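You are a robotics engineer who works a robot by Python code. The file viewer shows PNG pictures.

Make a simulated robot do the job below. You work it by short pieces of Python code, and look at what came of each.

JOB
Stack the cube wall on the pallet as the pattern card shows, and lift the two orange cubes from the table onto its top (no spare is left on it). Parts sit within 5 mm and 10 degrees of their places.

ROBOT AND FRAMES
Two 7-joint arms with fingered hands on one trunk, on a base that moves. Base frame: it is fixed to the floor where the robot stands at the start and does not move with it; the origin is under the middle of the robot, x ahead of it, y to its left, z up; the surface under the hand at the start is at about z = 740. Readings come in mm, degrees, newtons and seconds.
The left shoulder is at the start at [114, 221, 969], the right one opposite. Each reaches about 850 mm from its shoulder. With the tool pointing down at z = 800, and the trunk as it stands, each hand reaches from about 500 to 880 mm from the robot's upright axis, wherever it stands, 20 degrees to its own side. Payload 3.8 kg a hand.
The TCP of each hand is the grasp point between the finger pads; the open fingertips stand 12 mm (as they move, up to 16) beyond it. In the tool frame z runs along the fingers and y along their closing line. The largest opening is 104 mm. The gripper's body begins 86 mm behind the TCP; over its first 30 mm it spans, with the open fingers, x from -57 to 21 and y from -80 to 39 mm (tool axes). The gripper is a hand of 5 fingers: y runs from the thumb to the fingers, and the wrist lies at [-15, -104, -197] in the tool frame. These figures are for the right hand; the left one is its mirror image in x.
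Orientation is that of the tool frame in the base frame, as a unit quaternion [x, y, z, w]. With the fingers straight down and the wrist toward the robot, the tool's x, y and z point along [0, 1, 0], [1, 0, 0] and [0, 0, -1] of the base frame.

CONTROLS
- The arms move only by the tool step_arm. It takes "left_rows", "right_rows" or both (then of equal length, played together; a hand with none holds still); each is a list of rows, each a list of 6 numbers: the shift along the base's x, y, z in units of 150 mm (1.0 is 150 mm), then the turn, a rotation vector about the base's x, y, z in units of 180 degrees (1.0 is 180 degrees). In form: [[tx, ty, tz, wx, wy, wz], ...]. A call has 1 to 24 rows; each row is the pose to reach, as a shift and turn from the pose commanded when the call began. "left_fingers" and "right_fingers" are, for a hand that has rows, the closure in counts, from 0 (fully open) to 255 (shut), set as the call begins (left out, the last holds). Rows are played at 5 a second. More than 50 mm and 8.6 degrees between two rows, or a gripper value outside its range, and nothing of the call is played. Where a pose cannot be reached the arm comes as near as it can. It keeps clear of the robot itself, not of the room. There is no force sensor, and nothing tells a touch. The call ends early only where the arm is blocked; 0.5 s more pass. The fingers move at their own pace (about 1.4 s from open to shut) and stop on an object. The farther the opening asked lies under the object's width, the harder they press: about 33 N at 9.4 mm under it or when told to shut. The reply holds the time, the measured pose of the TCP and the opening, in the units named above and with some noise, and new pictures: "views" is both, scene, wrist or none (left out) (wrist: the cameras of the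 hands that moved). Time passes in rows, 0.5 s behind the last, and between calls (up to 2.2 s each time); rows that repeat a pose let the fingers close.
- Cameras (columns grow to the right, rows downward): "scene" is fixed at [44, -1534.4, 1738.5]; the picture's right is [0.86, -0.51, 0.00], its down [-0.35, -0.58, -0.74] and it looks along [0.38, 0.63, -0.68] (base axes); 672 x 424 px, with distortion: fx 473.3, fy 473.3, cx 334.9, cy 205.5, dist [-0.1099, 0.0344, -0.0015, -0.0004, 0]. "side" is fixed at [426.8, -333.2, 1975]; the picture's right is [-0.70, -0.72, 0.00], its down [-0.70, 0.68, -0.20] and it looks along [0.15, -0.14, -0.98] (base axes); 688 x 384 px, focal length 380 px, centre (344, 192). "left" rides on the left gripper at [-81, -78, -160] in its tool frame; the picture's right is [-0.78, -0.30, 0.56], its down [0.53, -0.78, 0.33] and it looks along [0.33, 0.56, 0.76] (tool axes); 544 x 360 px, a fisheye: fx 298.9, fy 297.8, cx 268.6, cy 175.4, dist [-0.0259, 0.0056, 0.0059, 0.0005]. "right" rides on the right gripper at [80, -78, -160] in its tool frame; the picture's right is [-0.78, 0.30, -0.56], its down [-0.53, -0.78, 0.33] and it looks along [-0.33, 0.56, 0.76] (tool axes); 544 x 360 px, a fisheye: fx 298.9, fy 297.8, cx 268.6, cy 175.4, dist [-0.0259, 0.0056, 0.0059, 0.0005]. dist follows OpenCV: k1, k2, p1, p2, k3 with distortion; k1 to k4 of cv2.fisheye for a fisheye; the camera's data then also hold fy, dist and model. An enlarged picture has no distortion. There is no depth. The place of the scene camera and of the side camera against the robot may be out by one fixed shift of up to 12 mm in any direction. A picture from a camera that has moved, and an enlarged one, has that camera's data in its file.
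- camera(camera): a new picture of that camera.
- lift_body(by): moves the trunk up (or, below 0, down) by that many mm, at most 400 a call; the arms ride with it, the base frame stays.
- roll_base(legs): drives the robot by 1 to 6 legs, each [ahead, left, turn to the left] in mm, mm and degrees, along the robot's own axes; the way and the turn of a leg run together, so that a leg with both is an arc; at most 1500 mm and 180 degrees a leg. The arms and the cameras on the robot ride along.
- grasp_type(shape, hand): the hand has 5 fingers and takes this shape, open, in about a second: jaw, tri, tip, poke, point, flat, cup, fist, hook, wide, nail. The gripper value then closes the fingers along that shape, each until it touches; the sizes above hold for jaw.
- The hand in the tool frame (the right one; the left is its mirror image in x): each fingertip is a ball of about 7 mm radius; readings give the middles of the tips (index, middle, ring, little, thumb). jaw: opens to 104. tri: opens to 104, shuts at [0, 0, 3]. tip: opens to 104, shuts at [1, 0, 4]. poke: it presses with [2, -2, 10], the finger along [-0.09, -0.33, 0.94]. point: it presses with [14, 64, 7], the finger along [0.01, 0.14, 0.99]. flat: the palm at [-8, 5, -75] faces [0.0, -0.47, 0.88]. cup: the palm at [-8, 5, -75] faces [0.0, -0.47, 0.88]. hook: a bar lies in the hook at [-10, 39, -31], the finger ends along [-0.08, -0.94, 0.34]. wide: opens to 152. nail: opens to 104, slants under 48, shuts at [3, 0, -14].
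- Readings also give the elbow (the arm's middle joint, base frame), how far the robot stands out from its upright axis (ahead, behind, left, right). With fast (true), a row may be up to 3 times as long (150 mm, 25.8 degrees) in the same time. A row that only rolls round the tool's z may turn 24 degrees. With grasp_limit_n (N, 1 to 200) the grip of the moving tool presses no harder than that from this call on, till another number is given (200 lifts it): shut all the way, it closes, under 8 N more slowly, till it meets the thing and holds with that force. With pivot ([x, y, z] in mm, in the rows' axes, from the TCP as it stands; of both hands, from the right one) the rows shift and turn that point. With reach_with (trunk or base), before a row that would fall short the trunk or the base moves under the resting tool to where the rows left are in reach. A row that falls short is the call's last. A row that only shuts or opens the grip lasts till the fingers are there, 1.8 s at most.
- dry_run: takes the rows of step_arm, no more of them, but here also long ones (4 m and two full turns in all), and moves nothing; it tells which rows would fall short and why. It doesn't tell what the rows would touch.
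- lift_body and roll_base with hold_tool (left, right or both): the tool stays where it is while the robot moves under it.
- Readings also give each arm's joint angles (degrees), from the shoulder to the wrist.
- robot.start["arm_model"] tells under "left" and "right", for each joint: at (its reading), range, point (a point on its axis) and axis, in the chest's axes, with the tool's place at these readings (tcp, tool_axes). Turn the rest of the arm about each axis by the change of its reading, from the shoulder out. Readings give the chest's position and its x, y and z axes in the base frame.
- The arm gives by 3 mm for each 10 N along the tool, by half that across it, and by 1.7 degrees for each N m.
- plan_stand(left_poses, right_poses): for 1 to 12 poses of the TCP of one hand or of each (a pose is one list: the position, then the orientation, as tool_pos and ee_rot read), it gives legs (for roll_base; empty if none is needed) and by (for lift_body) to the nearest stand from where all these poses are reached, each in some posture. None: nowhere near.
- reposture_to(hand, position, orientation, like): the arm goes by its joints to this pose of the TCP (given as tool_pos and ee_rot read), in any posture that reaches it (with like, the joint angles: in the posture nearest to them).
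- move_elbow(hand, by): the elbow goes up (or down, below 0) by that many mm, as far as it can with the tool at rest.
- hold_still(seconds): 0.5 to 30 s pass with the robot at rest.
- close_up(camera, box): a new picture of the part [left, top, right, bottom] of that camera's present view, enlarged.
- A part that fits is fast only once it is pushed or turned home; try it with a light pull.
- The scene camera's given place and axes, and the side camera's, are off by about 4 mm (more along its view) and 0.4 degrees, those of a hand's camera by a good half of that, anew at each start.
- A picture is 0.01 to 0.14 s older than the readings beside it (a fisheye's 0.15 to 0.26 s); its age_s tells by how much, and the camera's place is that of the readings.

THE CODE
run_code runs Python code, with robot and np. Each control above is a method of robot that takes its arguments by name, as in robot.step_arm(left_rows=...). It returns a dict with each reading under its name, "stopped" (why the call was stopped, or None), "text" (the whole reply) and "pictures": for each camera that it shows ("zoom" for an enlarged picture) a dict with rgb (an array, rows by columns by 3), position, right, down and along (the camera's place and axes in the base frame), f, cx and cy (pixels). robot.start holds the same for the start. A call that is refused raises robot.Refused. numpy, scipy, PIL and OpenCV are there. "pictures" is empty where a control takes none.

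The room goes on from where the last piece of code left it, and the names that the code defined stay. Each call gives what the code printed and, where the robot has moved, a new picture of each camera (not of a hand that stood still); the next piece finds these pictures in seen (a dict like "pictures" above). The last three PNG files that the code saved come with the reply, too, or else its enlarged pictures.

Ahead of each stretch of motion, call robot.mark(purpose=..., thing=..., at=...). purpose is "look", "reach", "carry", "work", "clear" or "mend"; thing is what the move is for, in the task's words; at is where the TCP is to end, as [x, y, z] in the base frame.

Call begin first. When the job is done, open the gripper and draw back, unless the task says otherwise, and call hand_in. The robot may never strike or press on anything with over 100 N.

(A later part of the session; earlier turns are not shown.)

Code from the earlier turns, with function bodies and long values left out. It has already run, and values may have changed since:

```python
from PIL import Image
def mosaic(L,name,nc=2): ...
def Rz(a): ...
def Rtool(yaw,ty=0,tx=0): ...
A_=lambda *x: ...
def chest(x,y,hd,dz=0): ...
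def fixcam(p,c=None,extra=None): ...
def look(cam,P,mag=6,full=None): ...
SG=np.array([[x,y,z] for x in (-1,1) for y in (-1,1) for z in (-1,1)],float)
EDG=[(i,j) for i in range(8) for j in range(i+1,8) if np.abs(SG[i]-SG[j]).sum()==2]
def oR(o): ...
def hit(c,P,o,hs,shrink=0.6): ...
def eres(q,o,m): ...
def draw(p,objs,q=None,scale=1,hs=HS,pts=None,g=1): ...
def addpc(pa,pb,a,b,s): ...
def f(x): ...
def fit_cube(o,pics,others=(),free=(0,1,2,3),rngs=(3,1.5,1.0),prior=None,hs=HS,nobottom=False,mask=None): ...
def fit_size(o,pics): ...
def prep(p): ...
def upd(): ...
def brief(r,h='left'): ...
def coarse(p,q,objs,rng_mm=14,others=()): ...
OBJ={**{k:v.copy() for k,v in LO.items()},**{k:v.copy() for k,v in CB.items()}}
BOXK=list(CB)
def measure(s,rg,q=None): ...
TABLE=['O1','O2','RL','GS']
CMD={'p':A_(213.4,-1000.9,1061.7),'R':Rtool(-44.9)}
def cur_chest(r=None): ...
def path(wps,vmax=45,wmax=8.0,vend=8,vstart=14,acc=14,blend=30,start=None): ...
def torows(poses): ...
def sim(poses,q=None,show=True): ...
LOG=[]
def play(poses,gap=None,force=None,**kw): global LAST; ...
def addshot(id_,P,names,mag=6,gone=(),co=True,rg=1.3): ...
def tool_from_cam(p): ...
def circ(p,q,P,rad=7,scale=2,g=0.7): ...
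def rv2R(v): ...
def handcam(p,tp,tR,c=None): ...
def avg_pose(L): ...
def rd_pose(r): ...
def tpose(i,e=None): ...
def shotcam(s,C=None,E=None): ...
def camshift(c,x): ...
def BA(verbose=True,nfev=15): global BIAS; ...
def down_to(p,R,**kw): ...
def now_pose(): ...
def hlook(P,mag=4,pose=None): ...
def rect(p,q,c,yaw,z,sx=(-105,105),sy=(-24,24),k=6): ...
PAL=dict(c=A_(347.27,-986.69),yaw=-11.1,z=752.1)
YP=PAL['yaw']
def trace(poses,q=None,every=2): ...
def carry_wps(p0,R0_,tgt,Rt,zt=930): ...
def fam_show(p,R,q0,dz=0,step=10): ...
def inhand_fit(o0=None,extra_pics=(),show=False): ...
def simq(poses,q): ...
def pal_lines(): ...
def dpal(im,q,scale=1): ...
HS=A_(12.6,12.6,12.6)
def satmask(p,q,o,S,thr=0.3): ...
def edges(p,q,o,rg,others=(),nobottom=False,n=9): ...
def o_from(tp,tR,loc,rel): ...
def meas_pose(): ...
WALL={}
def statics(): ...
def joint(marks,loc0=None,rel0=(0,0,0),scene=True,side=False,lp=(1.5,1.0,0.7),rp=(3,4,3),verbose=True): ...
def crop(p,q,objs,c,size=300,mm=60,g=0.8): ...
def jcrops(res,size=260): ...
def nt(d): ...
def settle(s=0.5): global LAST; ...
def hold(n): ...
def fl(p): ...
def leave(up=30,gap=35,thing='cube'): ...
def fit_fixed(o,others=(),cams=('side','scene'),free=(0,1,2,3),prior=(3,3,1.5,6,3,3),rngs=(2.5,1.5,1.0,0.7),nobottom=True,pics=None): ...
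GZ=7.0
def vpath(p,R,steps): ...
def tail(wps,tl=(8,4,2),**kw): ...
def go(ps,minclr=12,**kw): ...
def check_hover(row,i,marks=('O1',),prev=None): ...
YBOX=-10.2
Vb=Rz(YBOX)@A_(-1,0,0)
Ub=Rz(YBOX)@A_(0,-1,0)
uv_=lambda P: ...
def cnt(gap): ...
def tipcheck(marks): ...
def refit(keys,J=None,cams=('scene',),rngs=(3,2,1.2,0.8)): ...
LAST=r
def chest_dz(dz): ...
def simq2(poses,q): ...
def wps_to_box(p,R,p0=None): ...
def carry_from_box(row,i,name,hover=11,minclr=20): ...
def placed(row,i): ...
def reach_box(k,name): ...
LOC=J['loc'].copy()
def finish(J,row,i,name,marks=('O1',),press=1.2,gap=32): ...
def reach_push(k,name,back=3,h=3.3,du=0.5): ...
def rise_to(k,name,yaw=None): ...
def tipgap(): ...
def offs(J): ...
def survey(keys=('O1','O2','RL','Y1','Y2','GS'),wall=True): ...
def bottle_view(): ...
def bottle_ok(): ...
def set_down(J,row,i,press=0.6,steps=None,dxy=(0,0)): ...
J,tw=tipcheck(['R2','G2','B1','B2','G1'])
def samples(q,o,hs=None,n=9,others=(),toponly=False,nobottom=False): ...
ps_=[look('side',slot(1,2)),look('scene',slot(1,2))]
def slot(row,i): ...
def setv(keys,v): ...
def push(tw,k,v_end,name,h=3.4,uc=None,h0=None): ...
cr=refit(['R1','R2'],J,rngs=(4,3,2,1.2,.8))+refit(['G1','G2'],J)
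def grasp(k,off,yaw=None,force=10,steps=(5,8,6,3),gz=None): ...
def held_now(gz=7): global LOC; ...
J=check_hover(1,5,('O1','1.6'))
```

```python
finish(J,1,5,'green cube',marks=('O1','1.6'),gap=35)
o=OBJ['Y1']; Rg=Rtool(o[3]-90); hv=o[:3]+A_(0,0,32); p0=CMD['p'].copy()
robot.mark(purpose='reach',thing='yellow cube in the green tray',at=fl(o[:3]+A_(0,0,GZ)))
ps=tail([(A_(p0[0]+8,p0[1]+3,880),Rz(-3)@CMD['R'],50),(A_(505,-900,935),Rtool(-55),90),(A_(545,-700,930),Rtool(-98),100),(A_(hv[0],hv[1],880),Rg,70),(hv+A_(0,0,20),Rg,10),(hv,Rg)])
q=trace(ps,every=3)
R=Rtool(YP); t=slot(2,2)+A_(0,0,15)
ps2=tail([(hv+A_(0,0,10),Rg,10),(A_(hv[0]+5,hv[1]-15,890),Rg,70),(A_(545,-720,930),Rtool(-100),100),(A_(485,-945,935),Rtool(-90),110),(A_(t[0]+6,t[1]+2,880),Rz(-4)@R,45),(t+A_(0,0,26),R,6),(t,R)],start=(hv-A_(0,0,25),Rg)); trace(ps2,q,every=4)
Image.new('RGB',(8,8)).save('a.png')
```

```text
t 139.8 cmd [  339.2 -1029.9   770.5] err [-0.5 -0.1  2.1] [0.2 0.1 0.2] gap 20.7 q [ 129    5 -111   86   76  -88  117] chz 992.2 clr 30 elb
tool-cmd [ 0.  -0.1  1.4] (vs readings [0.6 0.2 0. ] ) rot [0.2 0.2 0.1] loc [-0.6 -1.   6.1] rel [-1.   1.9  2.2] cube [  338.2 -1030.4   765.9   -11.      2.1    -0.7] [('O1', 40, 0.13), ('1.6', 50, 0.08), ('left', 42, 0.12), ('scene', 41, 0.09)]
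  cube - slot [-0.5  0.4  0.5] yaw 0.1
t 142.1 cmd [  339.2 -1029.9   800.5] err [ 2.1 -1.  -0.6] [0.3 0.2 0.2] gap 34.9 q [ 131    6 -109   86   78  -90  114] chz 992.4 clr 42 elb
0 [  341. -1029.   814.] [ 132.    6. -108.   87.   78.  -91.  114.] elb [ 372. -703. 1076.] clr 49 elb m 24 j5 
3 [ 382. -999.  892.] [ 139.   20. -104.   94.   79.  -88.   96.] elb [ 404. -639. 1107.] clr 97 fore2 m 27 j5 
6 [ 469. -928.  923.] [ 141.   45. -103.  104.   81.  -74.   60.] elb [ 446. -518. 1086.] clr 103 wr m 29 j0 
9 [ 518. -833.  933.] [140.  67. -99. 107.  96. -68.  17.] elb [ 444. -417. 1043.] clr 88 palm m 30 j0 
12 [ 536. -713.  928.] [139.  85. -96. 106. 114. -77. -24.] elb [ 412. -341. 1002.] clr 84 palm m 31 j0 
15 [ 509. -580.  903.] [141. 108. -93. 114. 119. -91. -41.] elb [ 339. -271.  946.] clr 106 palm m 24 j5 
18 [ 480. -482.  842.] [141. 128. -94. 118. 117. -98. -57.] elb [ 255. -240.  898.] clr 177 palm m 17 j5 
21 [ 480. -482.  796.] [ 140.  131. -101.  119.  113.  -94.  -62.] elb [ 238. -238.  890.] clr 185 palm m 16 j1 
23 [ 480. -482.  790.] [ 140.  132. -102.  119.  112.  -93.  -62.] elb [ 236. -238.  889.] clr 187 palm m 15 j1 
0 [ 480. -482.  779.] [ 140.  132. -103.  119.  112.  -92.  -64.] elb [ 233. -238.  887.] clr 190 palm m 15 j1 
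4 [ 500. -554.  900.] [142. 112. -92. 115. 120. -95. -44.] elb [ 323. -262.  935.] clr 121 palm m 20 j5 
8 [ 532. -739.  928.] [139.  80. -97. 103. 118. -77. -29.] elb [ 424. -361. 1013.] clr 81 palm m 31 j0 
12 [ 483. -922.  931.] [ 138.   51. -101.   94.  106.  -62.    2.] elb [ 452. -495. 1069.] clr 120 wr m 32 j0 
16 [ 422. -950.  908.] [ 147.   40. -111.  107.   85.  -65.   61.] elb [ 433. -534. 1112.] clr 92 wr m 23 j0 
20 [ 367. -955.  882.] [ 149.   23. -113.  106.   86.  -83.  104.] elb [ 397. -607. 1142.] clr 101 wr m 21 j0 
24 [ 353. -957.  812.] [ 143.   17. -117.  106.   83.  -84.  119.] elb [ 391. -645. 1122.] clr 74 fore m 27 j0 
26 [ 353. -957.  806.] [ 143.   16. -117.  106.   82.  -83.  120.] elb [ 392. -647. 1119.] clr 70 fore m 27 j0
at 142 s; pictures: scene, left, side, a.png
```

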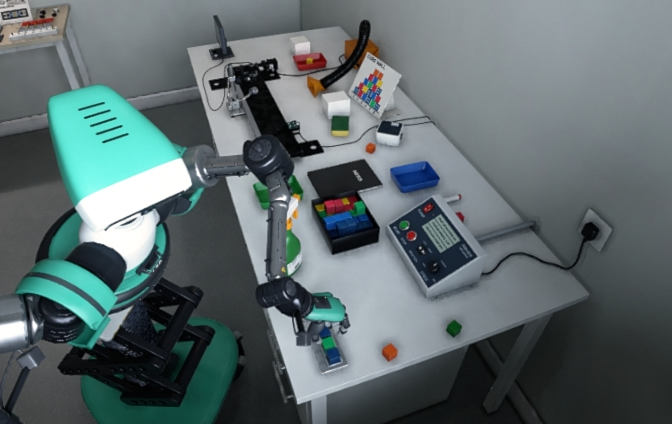

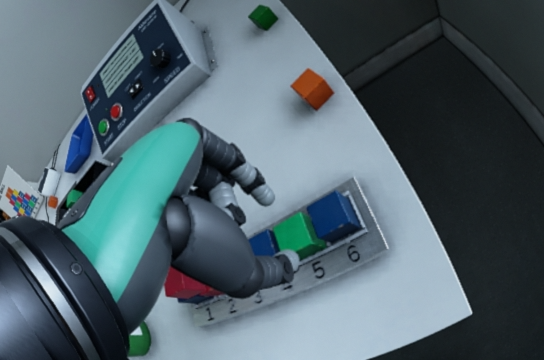

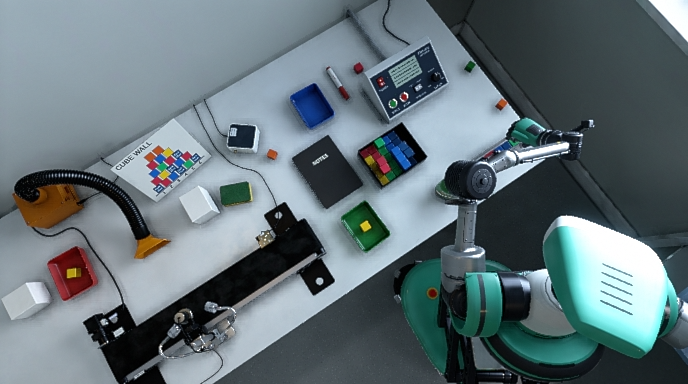

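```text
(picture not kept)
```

```python
go(ps,gap=32); CMD['gap']=32
cr=placed(1,5)
upd(); tp,tR=avg_pose([meas_pose(),meas_pose(),(CMD['p'],CMD['R'])])
pics=[look('scene',OBJ['Y1'][:3]),hlook(OBJ['Y1'][:3],4.5,(tp,tR))]
o,info,c=fit_fixed(OBJ['Y1'],pics=pics,prior=(2,2,1.5,4)); print(o,OBJ['Y1'],info,tp-CMD['p'],tipgap(),bottle_ok())
mosaic(cr+c,'a.png',4)
```

```text
go 24 rows, clr 49 elb head row 0 margin 15
t 147.2 cmd [ 479.7 -481.8  790.2] err [-0.2 -0.2  0.7] [ 0.1 -0.2  0.5] gap 32.1 q [ 140  132 -102  119  112  -93  -62] chz 991.4 clr 187 palm
placed 1.5 [-0.6  0.5  0.2] yaw 0.5 [(28, 0.09), (45, 0.15)]
[ 479.9 -480.3  757.8  -10.7] [ 479.7 -481.8  758.2  -11.7] [(41, 0.21), (36, 0.11)] [ 0.2 -0.1  0.3] (np.float64(32.3), np.float64(-0.5499999999999989)) 0.99
at 147 s; pictures: scene, left, side, a.png
```

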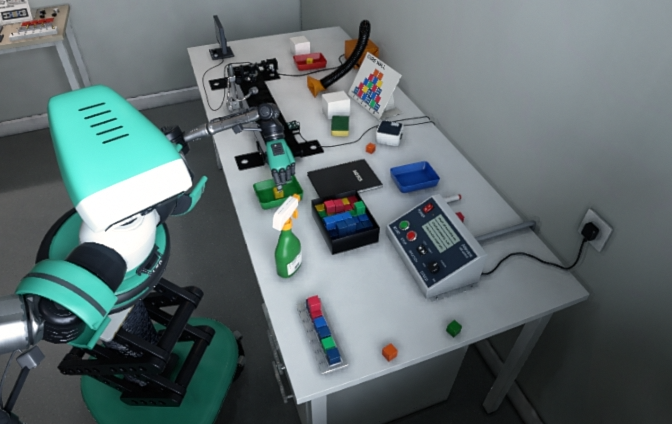

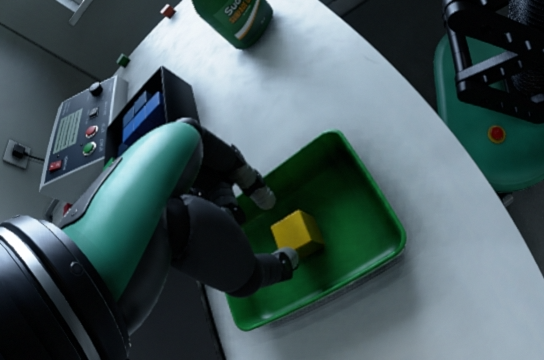

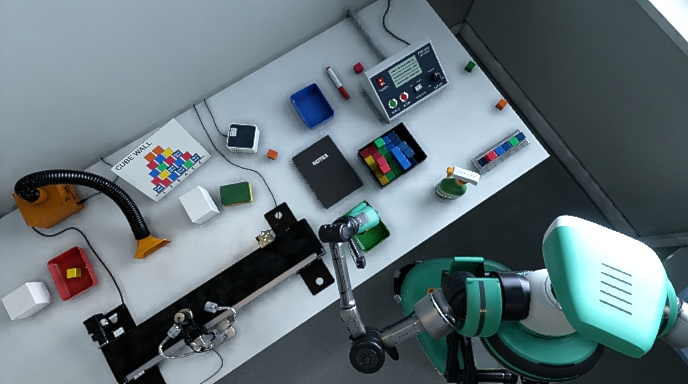

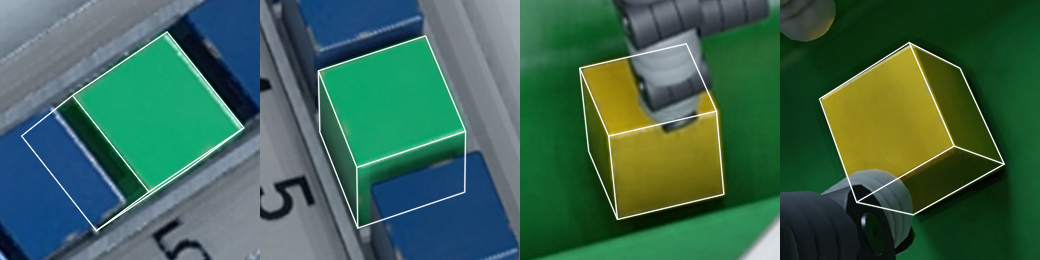

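```python
_play=play
def play(poses,**kw):
    n=len(poses)
    if 24<n<=30:
        _play(poses[:n-24],**kw); kw.pop('gap',None); return _play(poses[n-24:],**kw)
    return _play(poses,**kw)
OBJ['Y1']=(o+OBJ['Y1'])/2+A_(0,0.4,0,0)
grasp('Y1',A_(0.1,0,0.3),steps=(5,9,7,4))
R=Rtool(YP); s=slot(2,2); t=s+A_(0,0,8)-R@LOC; p0=CMD['p'].copy(); Rg=CMD['R'].copy()
robot.mark(purpose='carry',thing='yellow cube to row 2, place 2',at=fl(s-R@LOC))
go(tail([(p0+A_(0,0,45),Rg,10),(A_(p0[0]+5,p0[1]-15,890),Rg,70),(A_(545,-720,930),Rtool(-100),100),(A_(485,-945,935),Rtool(-85),110),(A_(t[0]+6,t[1]+2,880),Rz(-4)@R,40),(t+A_(0,0,28),R,6),(t,R)],vstart=8))
J=check_hover(2,2,('O1','1.4','1.5'))
mosaic(jcrops(J)[-3:],'a.png',4)
```

```text
t 148.5 cmd [ 479.7 -480.6  764.7] err [ 0.7 -0.6  0.1] [ 0.1 -0.2  0. ] gap 32.1 q [ 139  133 -105  119  110  -90  -65] chz 991.4 clr 192 palm
t 149.9 cmd [ 479.7 -480.6  764.7] err [ 0.7 -0.7  0.3] [ 0.1 -0.2  0. ] gap 22.7 q [ 139  133 -105  119  110  -90  -65] chz 991.4 clr 191 palm
  in hand [-0.3  0.6  6.7] [2.5 0.6 0.1] [('left', 53, 0.06)]
  tipgap [22.5 -0.1]
go 27 rows, clr 66 fore head row 26 margin 14
t 150.9 cmd [ 480.6 -483.3  823.9] err [ 0.2 -2.7  1.7] [ 0.2 -0.4  0. ] gap 22.1 q [142 129 -98 119 114 -96 -58] chz 994.3 clr 175 palm
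t 156.1 cmd [ 352.5 -956.9  806.1] err [ 1.8  0.1 -0.2] [-0.   0.4  0.1] gap 19.5 q [ 142   18 -116  106   81  -84  119] chz 992.5 clr 67 fore
tool-cmd [1.5 0.4 0.1] (vs readings [-0.5 -0.3  0.4] ) rot [-0.1  0.4 -0. ] loc [ 0.3 -1.1  5.7] rel [-0.7 -0.4  2.4] cube [ 352.9 -956.   800.6  -13.5   -0.6   -0.4] [('O1', 47, 0.11), ('1.4', 25, 0.16), ('1.5', 42, 0.11), ('left', 46, 0.13), ('scene', 53, 0.09)]
  cube - slot [-0.4  1.2  9.2] yaw -2.4
at 156 s; pictures: scene, left, side, a.png
```

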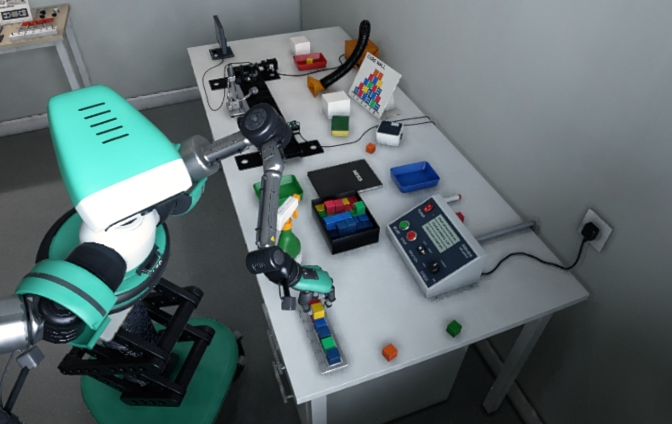

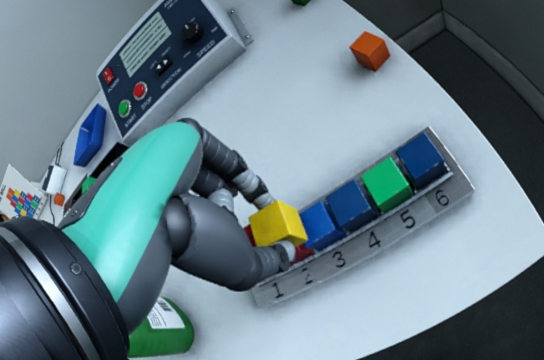

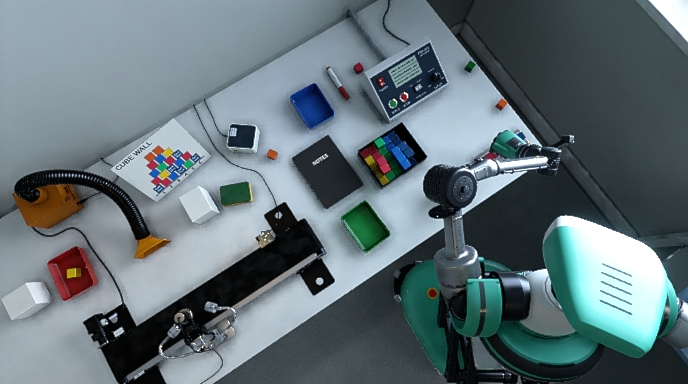

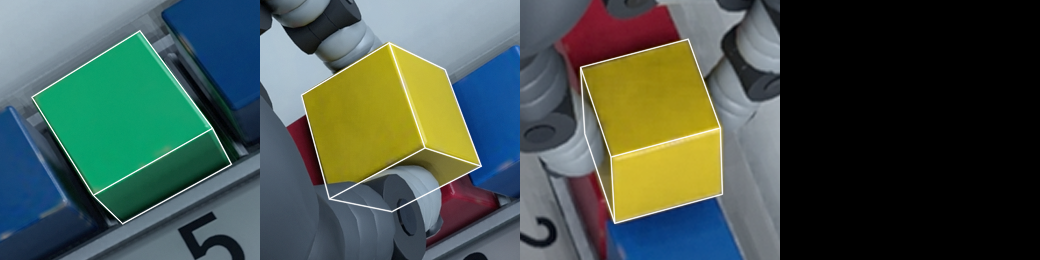

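```python
finish(J,2,2,'yellow cube',marks=('O1','1.4','1.5'),press=1.0,gap=35)
o=OBJ['D4']; Rg=Rtool(YBOX-90,tx=-5); p=o[:3]+Vb*(12.6+6.2+3)-Ub*0.8+A_(0,0,12.6+3.4+4)
robot.mark(purpose='reach',thing='front of the dark blue column in the box',at=fl(p))
go(tail(wps_to_box(p+A_(0,0,9),Rg)),gap=3); CMD['gap']=3; print(LAST['left_fingertips']); cr=placed(2,2); print(bottle_ok())
J,tw=tipcheck(['B3','R2','R1','B2'])
refit(['D3','D4'],None);
```

```text
t 157.3 cmd [ 352.6 -958.1  795.9] err [-0.5 -0.1  1.2] [-0.1  0.4  0.3] gap 20.3 q [ 140   16 -116  105   81  -85  122] chz 992.6 clr 63 fore
tool-cmd [ 0.6 -0.8  0.9] (vs readings [ 0.9 -0.1 -0.6] ) rot [-0.   0.4  0.2] loc [ 0.2 -0.7  5.5] rel [-1.1 -1.3  1. ] cube [ 352.5 -958.5  791.3   -9.4   -1.4   -0.7] [('O1', 49, 0.07), ('1.4', 35, 0.07), ('1.5', 40, 0.07), ('left', 51, 0.12), ('scene', 63, 0.12)]
  cube - slot [-0.3 -1.3 -0.1] yaw 1.7
t 159.7 cmd [ 352.6 -958.1  825.9] err [-1.9 -0.1  0.6] [-0.1  0.4  0.3] gap 34.6 q [ 143   17 -115  104   84  -87  119] chz 993.6 clr 83 fore
go 19 rows, clr 64 palm head row 13 margin 21
t 163.7 cmd [ 529.5 -739.2  821.5] err [ 0.2 -0.5 -1. ] [0.2 0.1 0.4] gap 2.6 q [ 131   87 -106  109  118  -60  -39] chz 992.4 clr 64 cam
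[[-0.8, 8.9, 4.3], [9.1, -3.7, -47.7], [24.6, -7.0, -55.0], [35.5, -9.8, -61.8], [0.1, -9.0, 4.2]]
placed 2.2 [-1.1 -1.1  0.1] yaw 2.6 [(30, 0.08), (52, 0.11)]
0.99
tool-cmd [ 0.7 -1.1 -0.2] (vs readings [ 0.7 -0.5  0.4] ) rot [0.2 0.2 0.5] [('B3', 34, 0.07), ('R2', 17, 0.04), ('R1', 24, 0.06), ('B2', 36, 0.3)]
tips z [817.8 816.3] uv [array([139.4, 119.6]), array([121.6, 118.9])]
D3 [126.5  71.6] yaw -2.0 moved [-0.6  1. ] [(35, 0.18)]
D4 [129.9  99.1] yaw 2.2 moved [-1.2  0.3] [(37, 0.1)]
at 164 s; pictures: scene, left, side, a.png
```

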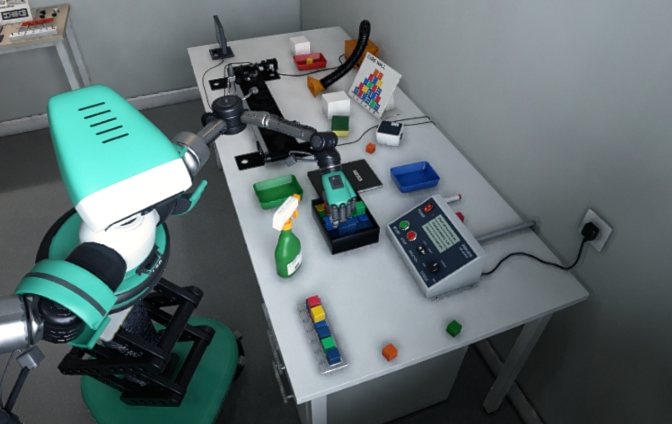

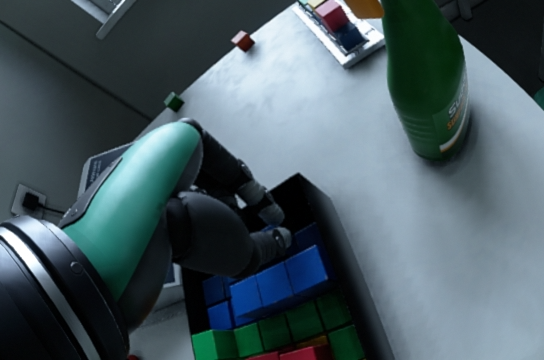

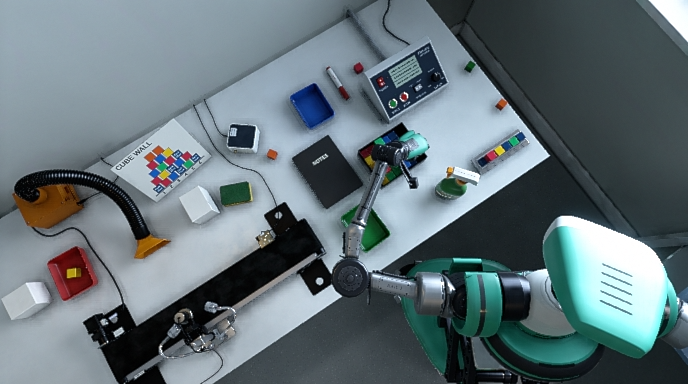

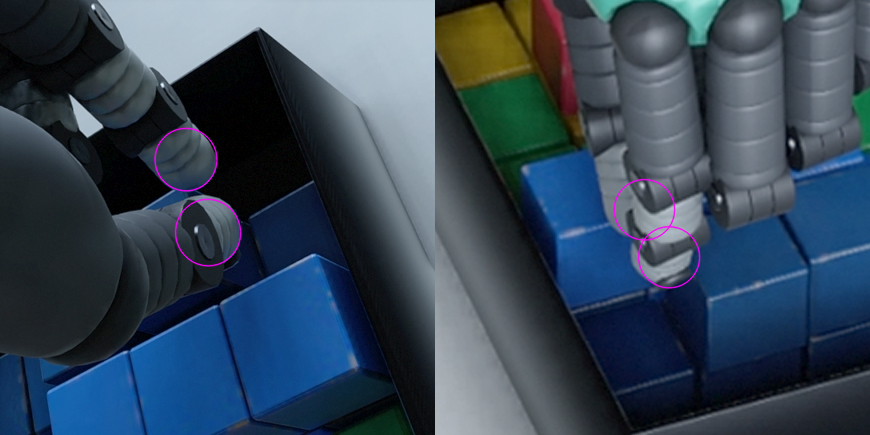

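```python
m=tw.mean(0); u0,v0=uv_(m); vk=98.4; reach=12.8+6.2
R=Rtool(YBOX-90,tx=-3)
p1=CMD['p']+Ub*(129.6-u0)+Vb*(vk+reach+2.5-v0)+A_(0,0,808.7-m[2]); L=vk-44.8+2.5
robot.mark(purpose='work',thing='slide the dark blue column back in the box',at=fl(p1-Vb*L))
n=int(np.ceil(L/5.5)); ds=np.r_[0.5,np.ones(n-1),0.5]; ds=np.cumsum(ds)/ds.sum()*L
play(vpath(p1,R,[4,4,2])+[(p1-Vb*d,R) for d in ds])
for k,v in (('D4',44.8),('D3',18.8)): OBJ[k][:3]+=Vb*(v-uv_(OBJ[k])[1]); OBJ[k][3]=YBOX
o=OBJ['D4']; Rg=Rtool(YBOX-90); hv=o[:3]+A_(0,0,29); p0=CMD['p'].copy()
robot.mark(purpose='reach',thing='dark blue cube in the box',at=fl(o[:3]+A_(0,0,GZ)))
play([(p0+Vb*1.5+A_(0,0,4),CMD['R']),(p0+Vb*2+A_(0,0,11),CMD['R'])])
go(path([(hv+A_(0,0,4),Rg)],vstart=8,vend=5,acc=6)+[(hv+A_(0,0,1.5),Rg),(hv,Rg)],gap=32); CMD['gap']=32
J=joint(['G1','B1','B2','B3','R1']); cr=refit(['D4','D3'],J,rngs=(4,3,2,1.2,.8)); print(tipgap())
mosaic(cr,'a.png',4)
```

```text
t 167.0 cmd [ 584.2 -748.1  813.1] err [-0.2 -0.4  0.1] [0.  0.1 0.3] gap 2.6 q [ 130   79 -108   94  122  -61  -47] chz 994.1 clr 88 cam
t 168.1 cmd [ 582.2 -747.8  824.1] err [1.2 0.1 0.2] [0.  0.1 0.3] gap 2.6 q [ 131   79 -107   95  122  -62  -46] chz 994.2 clr 89 cam
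go 5 rows, clr 90 cam head row 0 margin 39
t 169.6 cmd [ 603.1 -753.1  821.5] err [-0.9 -0.6 -0.6] [-0.1  0.1  0.3] gap 30.4 q [ 130   74 -107   88  121  -65  -47] chz 994.2 clr 96 cam
tool-cmd [-0.6 -0.2 -1. ] (vs readings [-0.2  0.4 -0.8] ) rot [-0.1  0.1  0.2] [('G1', 28, 0.11), ('B1', 40, 0.34), ('B2', 43, 0.16), ('B3', 34, 0.12), ('R1', 7, 0.23)]
D4 [131.9  47.1] yaw -4.1 moved [-2.7 -1.5] [(38, 0.27), (43, 0.16)]
D3 [130.2  20.9] yaw -3.2 moved [-2.7 -3.3] [(25, 0.03), (17, 0.21)]
(np.float64(32.5), np.float64(-1.0500000000000007))
at 170 s; pictures: scene, left, side, a.png
```

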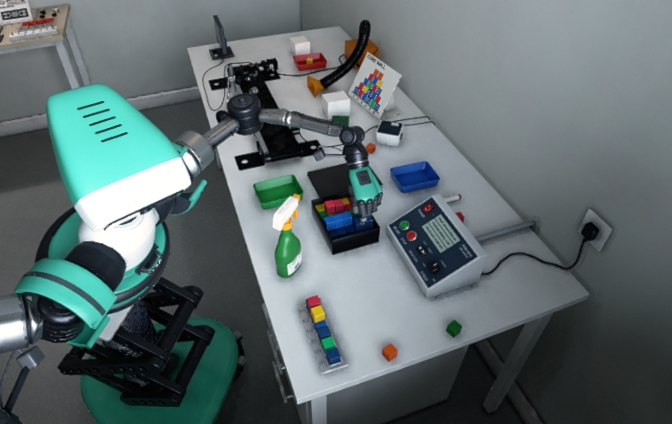

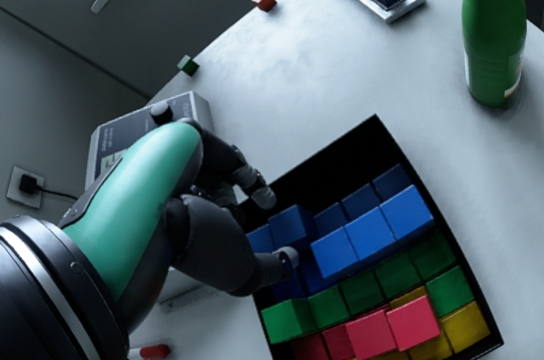

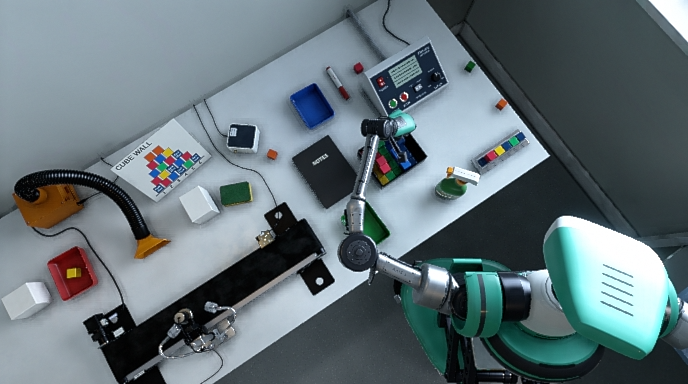

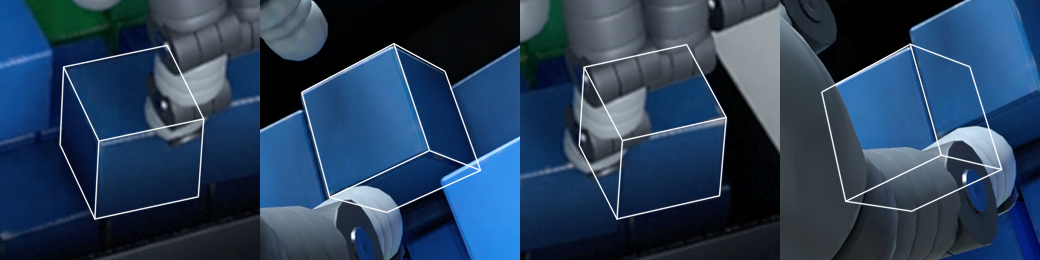

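```python
def carry_from_box(row,i,name,hover=8,minclr=20):
    s=slot(row,i); R=Rtool(YP+1.2); loc=A_(0.6*LOC[0]+0.1,0.4*LOC[1]-0.6,LOC[2]-0.3); t=s+A_(0,0,hover)-R@loc; p0=CMD['p'].copy(); Rb=CMD['R'].copy()
    robot.mark(purpose='carry',thing=name,at=fl(s-R@loc))
    zt=max(880,t[2]+55)
    return go(tail([(p0+A_(0,0,40),Rb,10),(A_(p0[0],p0[1]-10,910),Rb,60),(A_(485,-945,max(935,zt+25)),Rtool(-82),110),(A_(t[0]+5,t[1]+1,zt),Rz(-4)@R,38),(t+A_(0,0,28),R,6),(t,R)],vstart=8),minclr=minclr)
def set_down(J,row,i,press=0.6,steps=None,dxy=(0,0)):
    s=slot(row,i)+Rz(YP)@A_(dxy[0],dxy[1],0); o=J['o']; dR=rv2R([0,0,0.7*(YP-o[3])])
    Rn=dR@CMD['R']; arm=J['tR']@J['loc']; err=J['tp']-CMD['p']; p=CMD['p']+(s-o[:3])+(arm-dR@arm)-A_(0,0,press)+0.35*err*A_(1,1,0)
    return play(vpath(p,Rn,steps or (2,3,2,1.2,0.6)))
def right_marks(row,i):
    s=slot(row,i); ks=[k for k,v in WALL.items() if 25<(s-v[:3])@(Rz(YP)@A_(0,1,0))<110 and not any(np.linalg.norm(w[:2]-v[:2])<20 and w[2]>v[2]+10 for w in WALL.values())]
    ks.sort(key=lambda k:np.linalg.norm(WALL[k][:3]-s)); return tuple([k for k in ('O1','GS') if k in OBJ]+ks[:2])
def to_wall(row,i,name):
    carry_from_box(row,i,'%s to row %d, place %d'%(name,row,i)); return put(row,i,name)
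def put(row,i,name,gap=35):
    mk=right_marks(row,i); J=check_hover(row,i,mk); e=nt(J['o'][:3]-slot(row,i))
    if np.abs(e[:2]).max()>3.5 or abs(J['o'][3]-YP)>6 or J['info'][-1][1]<25 or J['info'][-2][1]<25: mosaic(jcrops(J)[-3:],'a.png',4); raise RuntimeError('hover odd')
    return finish(J,row,i,name,marks=mk,press=0.9,gap=gap)
def reach_box(k,name):
    o=OBJ[k]; robot.mark(purpose='reach',thing=name,at=fl(o[:3]+A_(0,0,GZ)))
    go(tail(wps_to_box(o[:3]+A_(0,0,29),Rtool(o[3]-90))),gap=32); CMD['gap']=32
def look_box(k):
    ks=sorted(BOXK,key=lambda j:np.linalg.norm(OBJ[j][:3]-OBJ[k][:3]))[:4]
    J=joint(ks+(['GS','O1'] if len(ks)<3 else []),verbose=False); i0=J['info'][0]; print('at',k,'tool-cmd',J['tp']-CMD['p'],J['info'],np.round(tipgap(),1),'bottle',bottle_ok())
    if i0[1]<18 or i0[2]>0.45: mosaic(jcrops(J),'a.png',4); raise RuntimeError('target odd')
    return J
grasp('D4',offs(J))
to_wall(2,3,'dark blue cube')
reach_box('B3','blue cube in the box'); cr=placed(2,3); J=look_box('B3')
mosaic(cr+jcrops(J)[:1],'a.png',4)
```

```text
t 170.7 cmd [ 600.7 -754.6  799.9] err [-0.4 -0.8 -1.3] [ 0.3 -0.   0.3] gap 30.4 q [ 129   73 -110   87  124  -64  -54] chz 994.1 clr 99 cam
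t 172.1 cmd [ 600.7 -754.6  799.9] err [-0.4 -0.7 -1.2] [ 0.3 -0.   0.3] gap 21.0 q [ 129   73 -110   87  124  -64  -54] chz 994.1 clr 99 cam
  in hand [ 0.1 -0.1  6.7] [ 2.7 -0.  -0.3] [('left', 47, 0.13)]
  tipgap [21.1 -0.7]
go 22 rows, clr 98 fore head row 21 margin 15
t 176.9 cmd [ 347.9 -987.   805.8] err [ 1.7 -1.5 -0.2] [0.  0.2 0.1] gap 20.6 q [ 140   11 -117   98   84  -84  118] chz 992.7 clr 74 fore2
tool-cmd [ 0.5 -1.1 -0.1] (vs readings [-0.3  0.5 -0. ] ) rot [0.1 0.2 0.1] loc [ 0.1 -0.5  5.9] rel [ 1.  -0.5  0.9] cube [ 347.9 -987.9  799.8  -10.7   -0.5    1.1] [('O1', 53, 0.08), ('GS', 53, 0.05), ('1.5', 35, 0.21), ('1.6', 31, 0.15), ('left', 52, 0.07), ('scene', 61, 0.11)]
  cube - slot [ 0.8 -1.   8.4] yaw 0.4
t 178.4 cmd [ 347.5 -986.2  796.5] err [ 0.6 -0.2  1.4] [-0.1  0.2  0.3] gap 20.5 q [ 138   12 -115   99   80  -86  119] chz 992.7 clr 61 fore2
tool-cmd [1.  0.3 0.6] (vs readings [ 0.9  0.7 -0.6] ) rot [0.  0.2 0.4] loc [ 0.3 -0.3  5.7] rel [ 0.2 -0.3  0.6] cube [ 348.2 -985.5  791.4  -10.3   -0.3    0.4] [('O1', 47, 0.15), ('GS', 56, 0.05), ('1.5', 35, 0.15), ('1.6', 26, 0.17), ('left', 45, 0.03), ('scene', 55, 0.11)]
  cube - slot [0.7 1.4 0. ] yaw 0.8
t 180.7 cmd [ 347.5 -986.2  826.5] err [ 2.3 -0.3  0.1] [0.  0.2 0.3] gap 34.8 q [ 139   13 -112   98   82  -88  116] chz 992.8 clr 78 fore2
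go 19 rows, clr 62 palm head row 13 margin 24
t 184.9 cmd [ 531.7 -708.4  821.5] err [ 2.1 -2.1  0.3] [ 0.1 -0.   0.2] gap 30.8 q [ 132   89 -104  109  116  -67  -41] chz 989.0 clr 69 palm
placed 2.3 [0.5 1.  0.7] yaw 0.5 [(26, 0.06), (56, 0.15)]
at B3 tool-cmd [ 1.4 -2.8 -1.3] [('B3', 33, 0.15), ('B2', 13, 0.14), ('B1', 0, None), ('R2', 12, 0.14)] [33.  -0.7] bottle 0.99
at 185 s; pictures: scene, left, side, a.png
```

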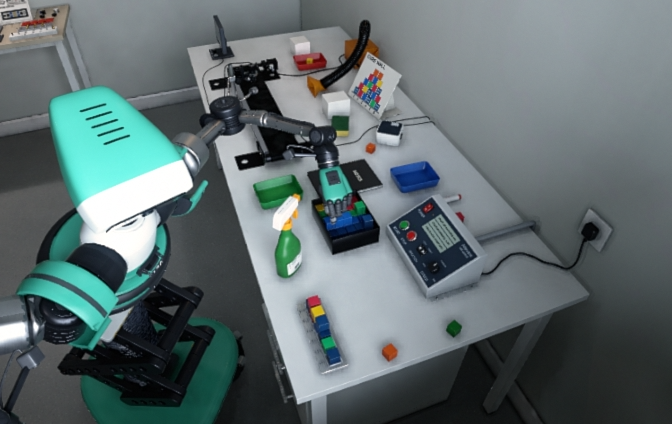

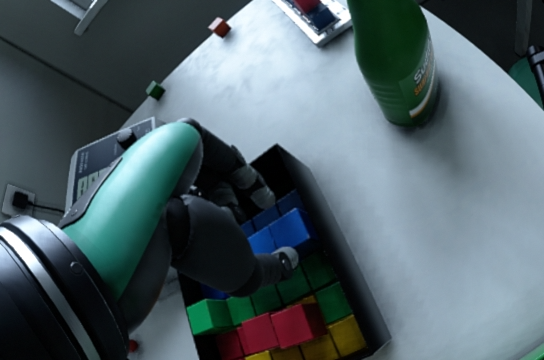

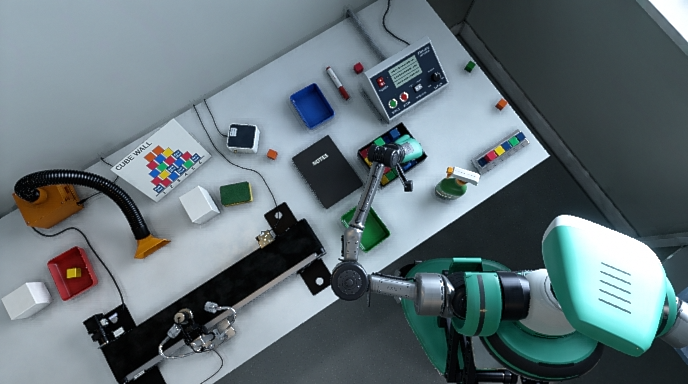

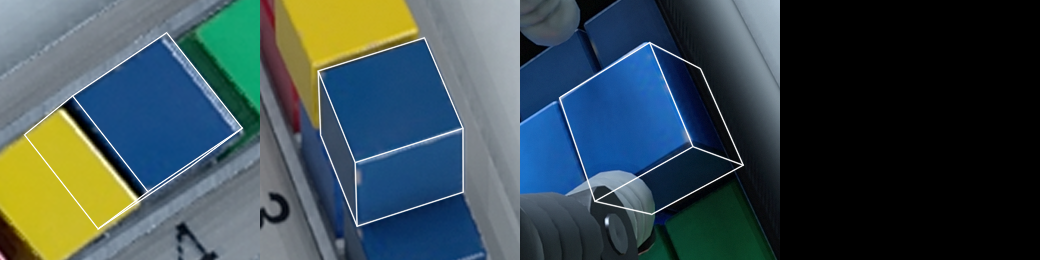

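```python
import io, contextlib
VERB=[False]
_p2=_play
def _play(poses,**kw):
    if VERB[0]: return _p2(poses,**kw)
    b=io.StringIO()
    try:
        with contextlib.redirect_stdout(b): r=_p2(poses,**kw)
    except Exception: print(b.getvalue()); raise
    l=LOG[-1]; print(' [t %.0f err %s %s]'%(r['clock'],l['e'],b.getvalue().split('chz')[1].strip()[6:])); return r
def check_hover(row,i,marks=('O1',),prev=None):
    J=joint(list(marks),LOC if prev is None else prev['loc'],(0,0,0) if prev is None else prev['rel'],lp=(1.5,1.0,1.2),verbose=False)
    print('  cube - slot',nt(J['o'][:3]-slot(row,i)),'yaw %.1f'%(J['o'][3]-YP),'tilt',J['o'][4:],'n',[x[1] for x in J['info']]); return J
grasp('B3',offs(J))
to_wall(2,4,'blue cube')
reach_box('R2','red cube in the box'); cr=placed(2,4); J=look_box('R2')
mosaic(cr+jcrops(J)[:1],'a.png',4)
```

```text
[t 186 err [-0.3 -1.5 -0.1] clr 75 palm]
 [t 187 err [-0.3 -1.5  0.1] clr 75 palm]
  in hand [ 0.3 -1.5  7. ] [-0.1  1.3 -1.7] [('left', 46, 0.08)]
  tipgap [21.3 -1.5]
go 22 rows, clr 61 palm head row 2 margin 24
 [t 192 err [ 0.2 -0.1  1.7] clr 76 fore2]
  cube - slot [0.1 0.4 6.9] yaw 1.6 tilt [-1.6  0.4] n [35, 56, 34, 53, 58]
 [t 194 err [-0.4  0.2  0.8] clr 71 fore2]
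  cube - slot [ 0.3 -0.3  0.1] yaw 1.6 tilt [0.6 0.3] n [46, 55, 36, 48, 60]
 [t 196 err [1.  0.7 1. ] clr 87 fore2]
go 19 rows, clr 86 palm head row 8 margin 20
 [t 200 err [ 0.2 -1.8  0. ] clr 110 palm]
placed 2.4 [ 0.3  0.  -0. ] yaw 1.1 [(30, 0.13), (56, 0.15)]
at R2 tool-cmd [-0.1 -1.2  0.7] [('R2', 25, 0.18), ('R1', 15, 0.07), ('B2', 26, 0.1), ('B1', 3, 0.26)] [32.4 -0.5] bottle 0.99
at 200 s; pictures: scene, left, side, a.png
```

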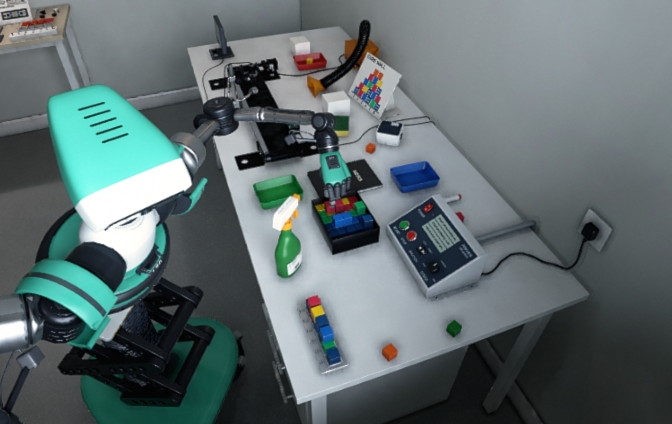

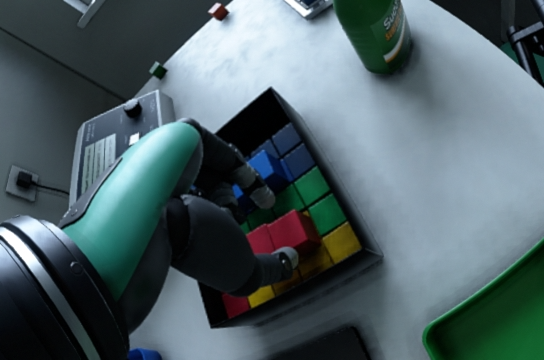

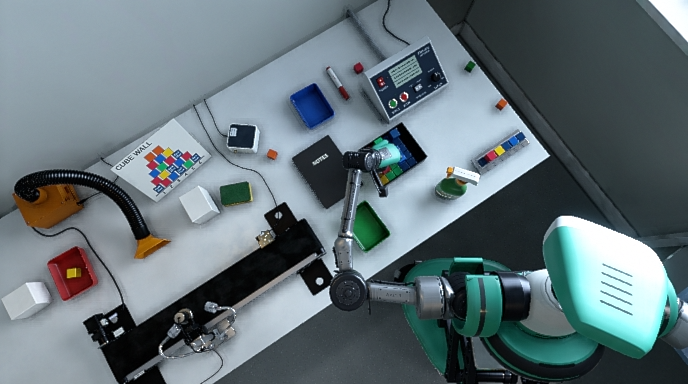

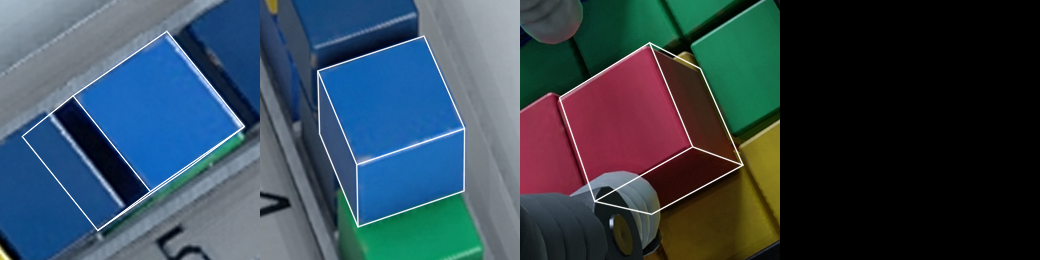

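```python
grasp('R2',offs(J)-Ub*0.8,gz=11,steps=(4,7,5,2))
to_wall(2,5,'red cube')
reach_box('B2','blue cube in the box'); cr=placed(2,5); J=look_box('B2')
mosaic(cr+jcrops(J)[:1],'a.png',4)
```

```text
[t 201 err [-0.  -1.7 -0.6] clr 115 palm]
 [t 203 err [-0.2 -1.6 -0.6] clr 115 palm]
  in hand [-0.  -0.4 10.3] [ 3.3  0.1 -0.7] [('left', 50, 0.15)]
  tipgap [22.4 -0.1]
go 23 rows, clr 78 elb head row 22 margin 23
 [t 208 err [0.7 0.9 1.4] clr 78 elb]
  cube - slot [1.  1.9 7.8] yaw 1.4 tilt [-1.4  1.2] n [30, 56, 50, 57]
 [t 209 err [ 0.3 -0.5  0.9] clr 68 elb]
  cube - slot [ 0.1 -0.4 -1. ] yaw 0.9 tilt [-1.4  0.8] n [32, 55, 47, 58]
 [t 211 err [-1.2  0.9  0.1] clr 80 elb]
go 19 rows, clr 86 elb head row 0 margin 23
 [t 215 err [ 0.3  0.3 -0.7] clr 89 cam]
placed 2.5 [-0.2 -0.7 -0.2] yaw 0.9 [(24, 0.16), (50, 0.14)]
at B2 tool-cmd [0.3 0.1 0. ] [('B2', 40, 0.16), ('B1', 11, 0.12), ('R1', 25, 0.08), ('D3', 0, None)] [32.9 -0.2] bottle 0.99
at 215 s; pictures: scene, left, side, a.png
```

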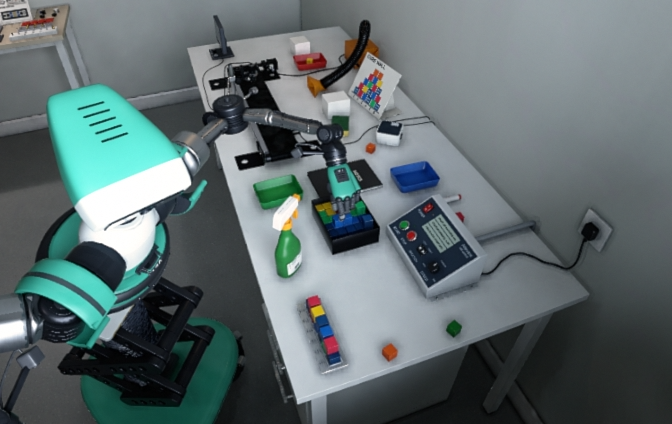

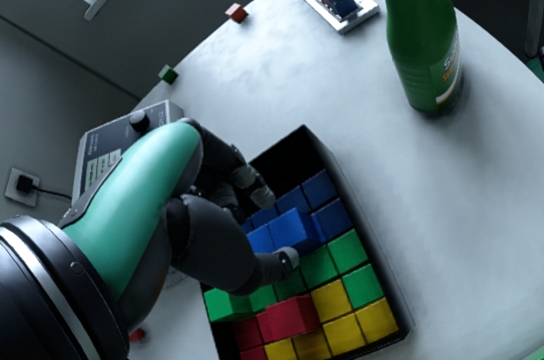

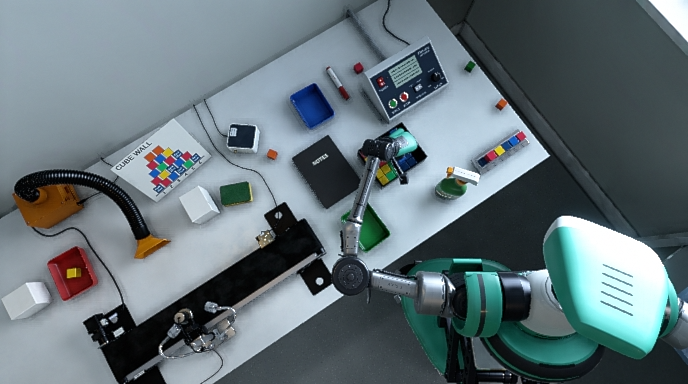

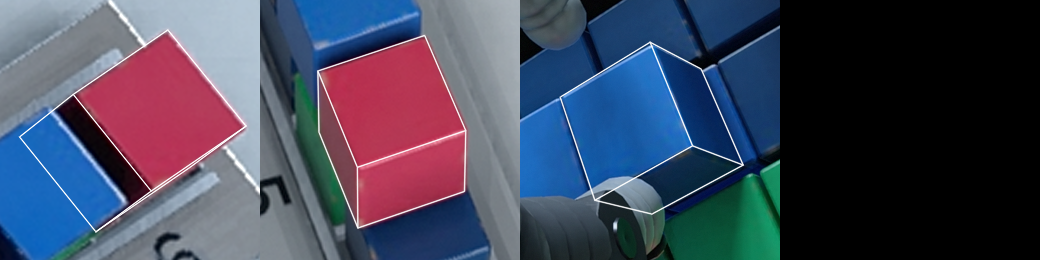

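```python
def carry_from_box(row,i,name,hover=8,minclr=20):
    s=slot(row,i); R=Rtool(YP+0.4); loc=A_(0.6*LOC[0]+0.1,0.4*LOC[1]-0.5,LOC[2]-0.2); t=s+A_(0,0,hover)-R@loc; p0=CMD['p'].copy(); Rb=CMD['R'].copy()
    robot.mark(purpose='carry',thing=name,at=fl(s-R@loc))
    zt=max(880,t[2]+55)
    return go(tail([(p0+A_(0,0,40),Rb,10),(A_(p0[0],p0[1]-10,910),Rb,60),(A_(485,-945,max(935,zt+25)),Rtool(-75),110),(A_(t[0]+5,t[1]+1,zt),Rz(-4)@R,38),(t+A_(0,0,28),R,6),(t,R)],vstart=8),minclr=minclr)
grasp('B2',offs(J),gz=7.5)
to_wall(3,1,'blue cube')
reach_box('G1','green cube in the box'); cr=placed(3,1); J=look_box('G1')
mosaic(cr+jcrops(J)[:1],'a.png',4)
```

```text
[t 217 err [-0.5 -1.4  1.2] clr 86 cam]
 [t 218 err [-0.5 -1.5  1.2] clr 86 cam]
  in hand [0.4 0.1 7.1] [ 0.6 -0.6 -0.8] [('left', 48, 0.07)]
  tipgap [21.6  0.8]
go 21 rows, clr 77 fore head row 20 margin 24
 [t 223 err [-0.2  0.   0.2] clr 78 fore]
  cube - slot [1.4 0.2 8.3] yaw -1.5 tilt [-0.7  0.2] n [43, 57, 30, 30, 47, 66]
 [t 224 err [ 0.3 -0.4  1.3] clr 72 fore]
  cube - slot [0.3 0.2 0.3] yaw -0.4 tilt [-0.6 -0.1] n [53, 45, 37, 43, 51, 59]
 [t 226 err [-1.  -0.8 -0.1] clr 91 fore]
go 19 rows, clr 76 wr head row 3 margin 23
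 [t 230 err [ 0.3  1.3 -1.3] clr 159 cam]
placed 3.1 [ 0.   0.7 -0.2] yaw 0.6 [(32, 0.07), (52, 0.15)]
at G1 tool-cmd [-0.5  0.3 -0.8] [('G1', 33, 0.16), ('D3', 37, 0.1), ('B1', 14, 0.2), ('R1', 19, 0.19)] [34.  -0.4] bottle 0.99
at 231 s; pictures: scene, left, side, a.png
```

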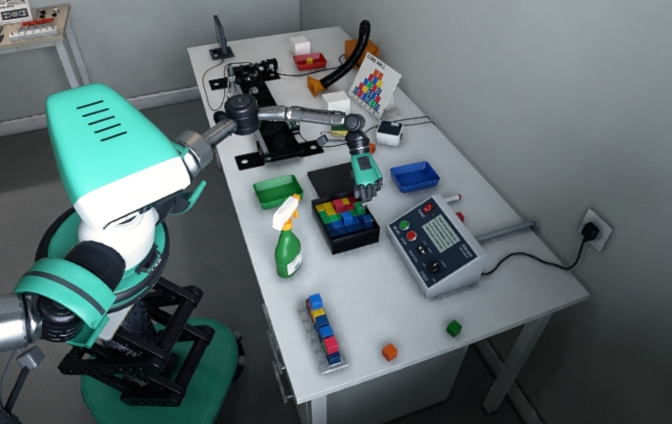

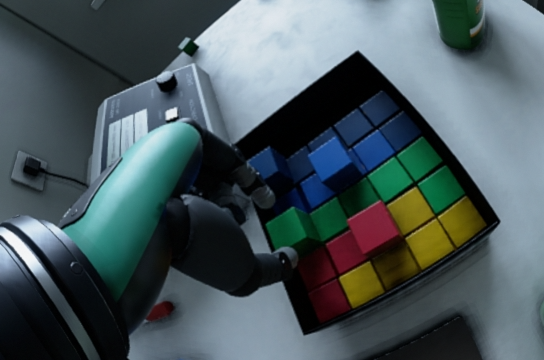

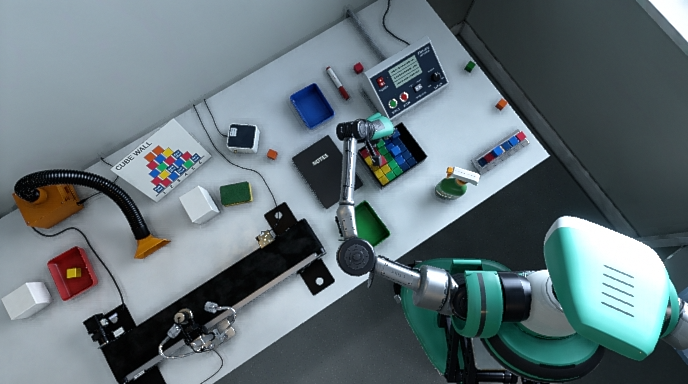

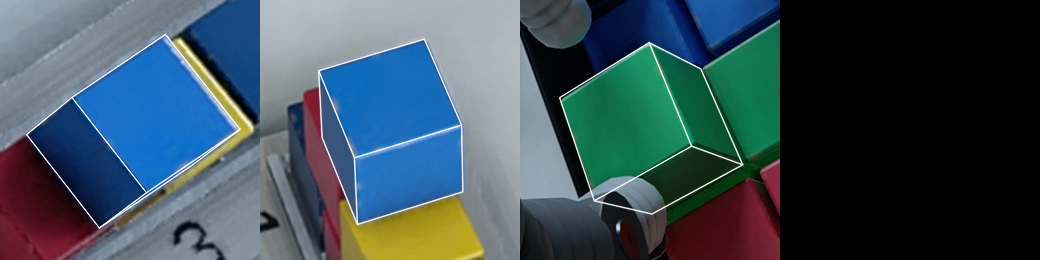

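```python
grasp('G1',offs(J),gz=8)
to_wall(3,2,'green cube')
reach_box('R1','red cube in the box'); cr=placed(3,2); J=look_box('R1')
mosaic(cr+jcrops(J)[:1],'a.png',4)
```

```text
[t 232 err [-2.  -0.2  0.6] clr 156 cam]
 [t 233 err [-1.9 -0.1  0.8] clr 156 cam]
  in hand [ 0.1 -0.6  7.4] [ 2.5 -1.4 -2.1] [('left', 50, 0.11)]
  tipgap [22.  -0.1]
go 22 rows, clr 92 fore head row 21 margin 22
 [t 238 err [ 0.  -1.  -0.6] clr 98 fore]
  cube - slot [0.8 0.6 6.5] yaw 2.4 tilt [-0.5  1.5] n [46, 57, 30, 30, 45, 60]
 [t 239 err [ 0.8 -0.1  1.6] clr 93 fore]
  cube - slot [0.8 0.5 0.3] yaw 0.9 tilt [0.4 1.8] n [50, 58, 30, 31, 50, 61]
 [t 242 err [ 1.1  0.4 -2.1] clr 109 fore]
go 18 rows, clr 87 wr head row 3 margin 18
 [t 246 err [ 0.1 -0.6 -0.5] clr 130 palm]
placed 3.2 [ 0.8  0.6 -0.1] yaw 1.1 [(28, 0.12), (55, 0.15)]
at R1 tool-cmd [-0.3 -1.6  0.2] [('R1', 31, 0.18), ('B1', 28, 0.09), ('D3', 0, None)] [31.  -0.8] bottle 0.99
at 246 s; pictures: scene, left, side, a.png
```

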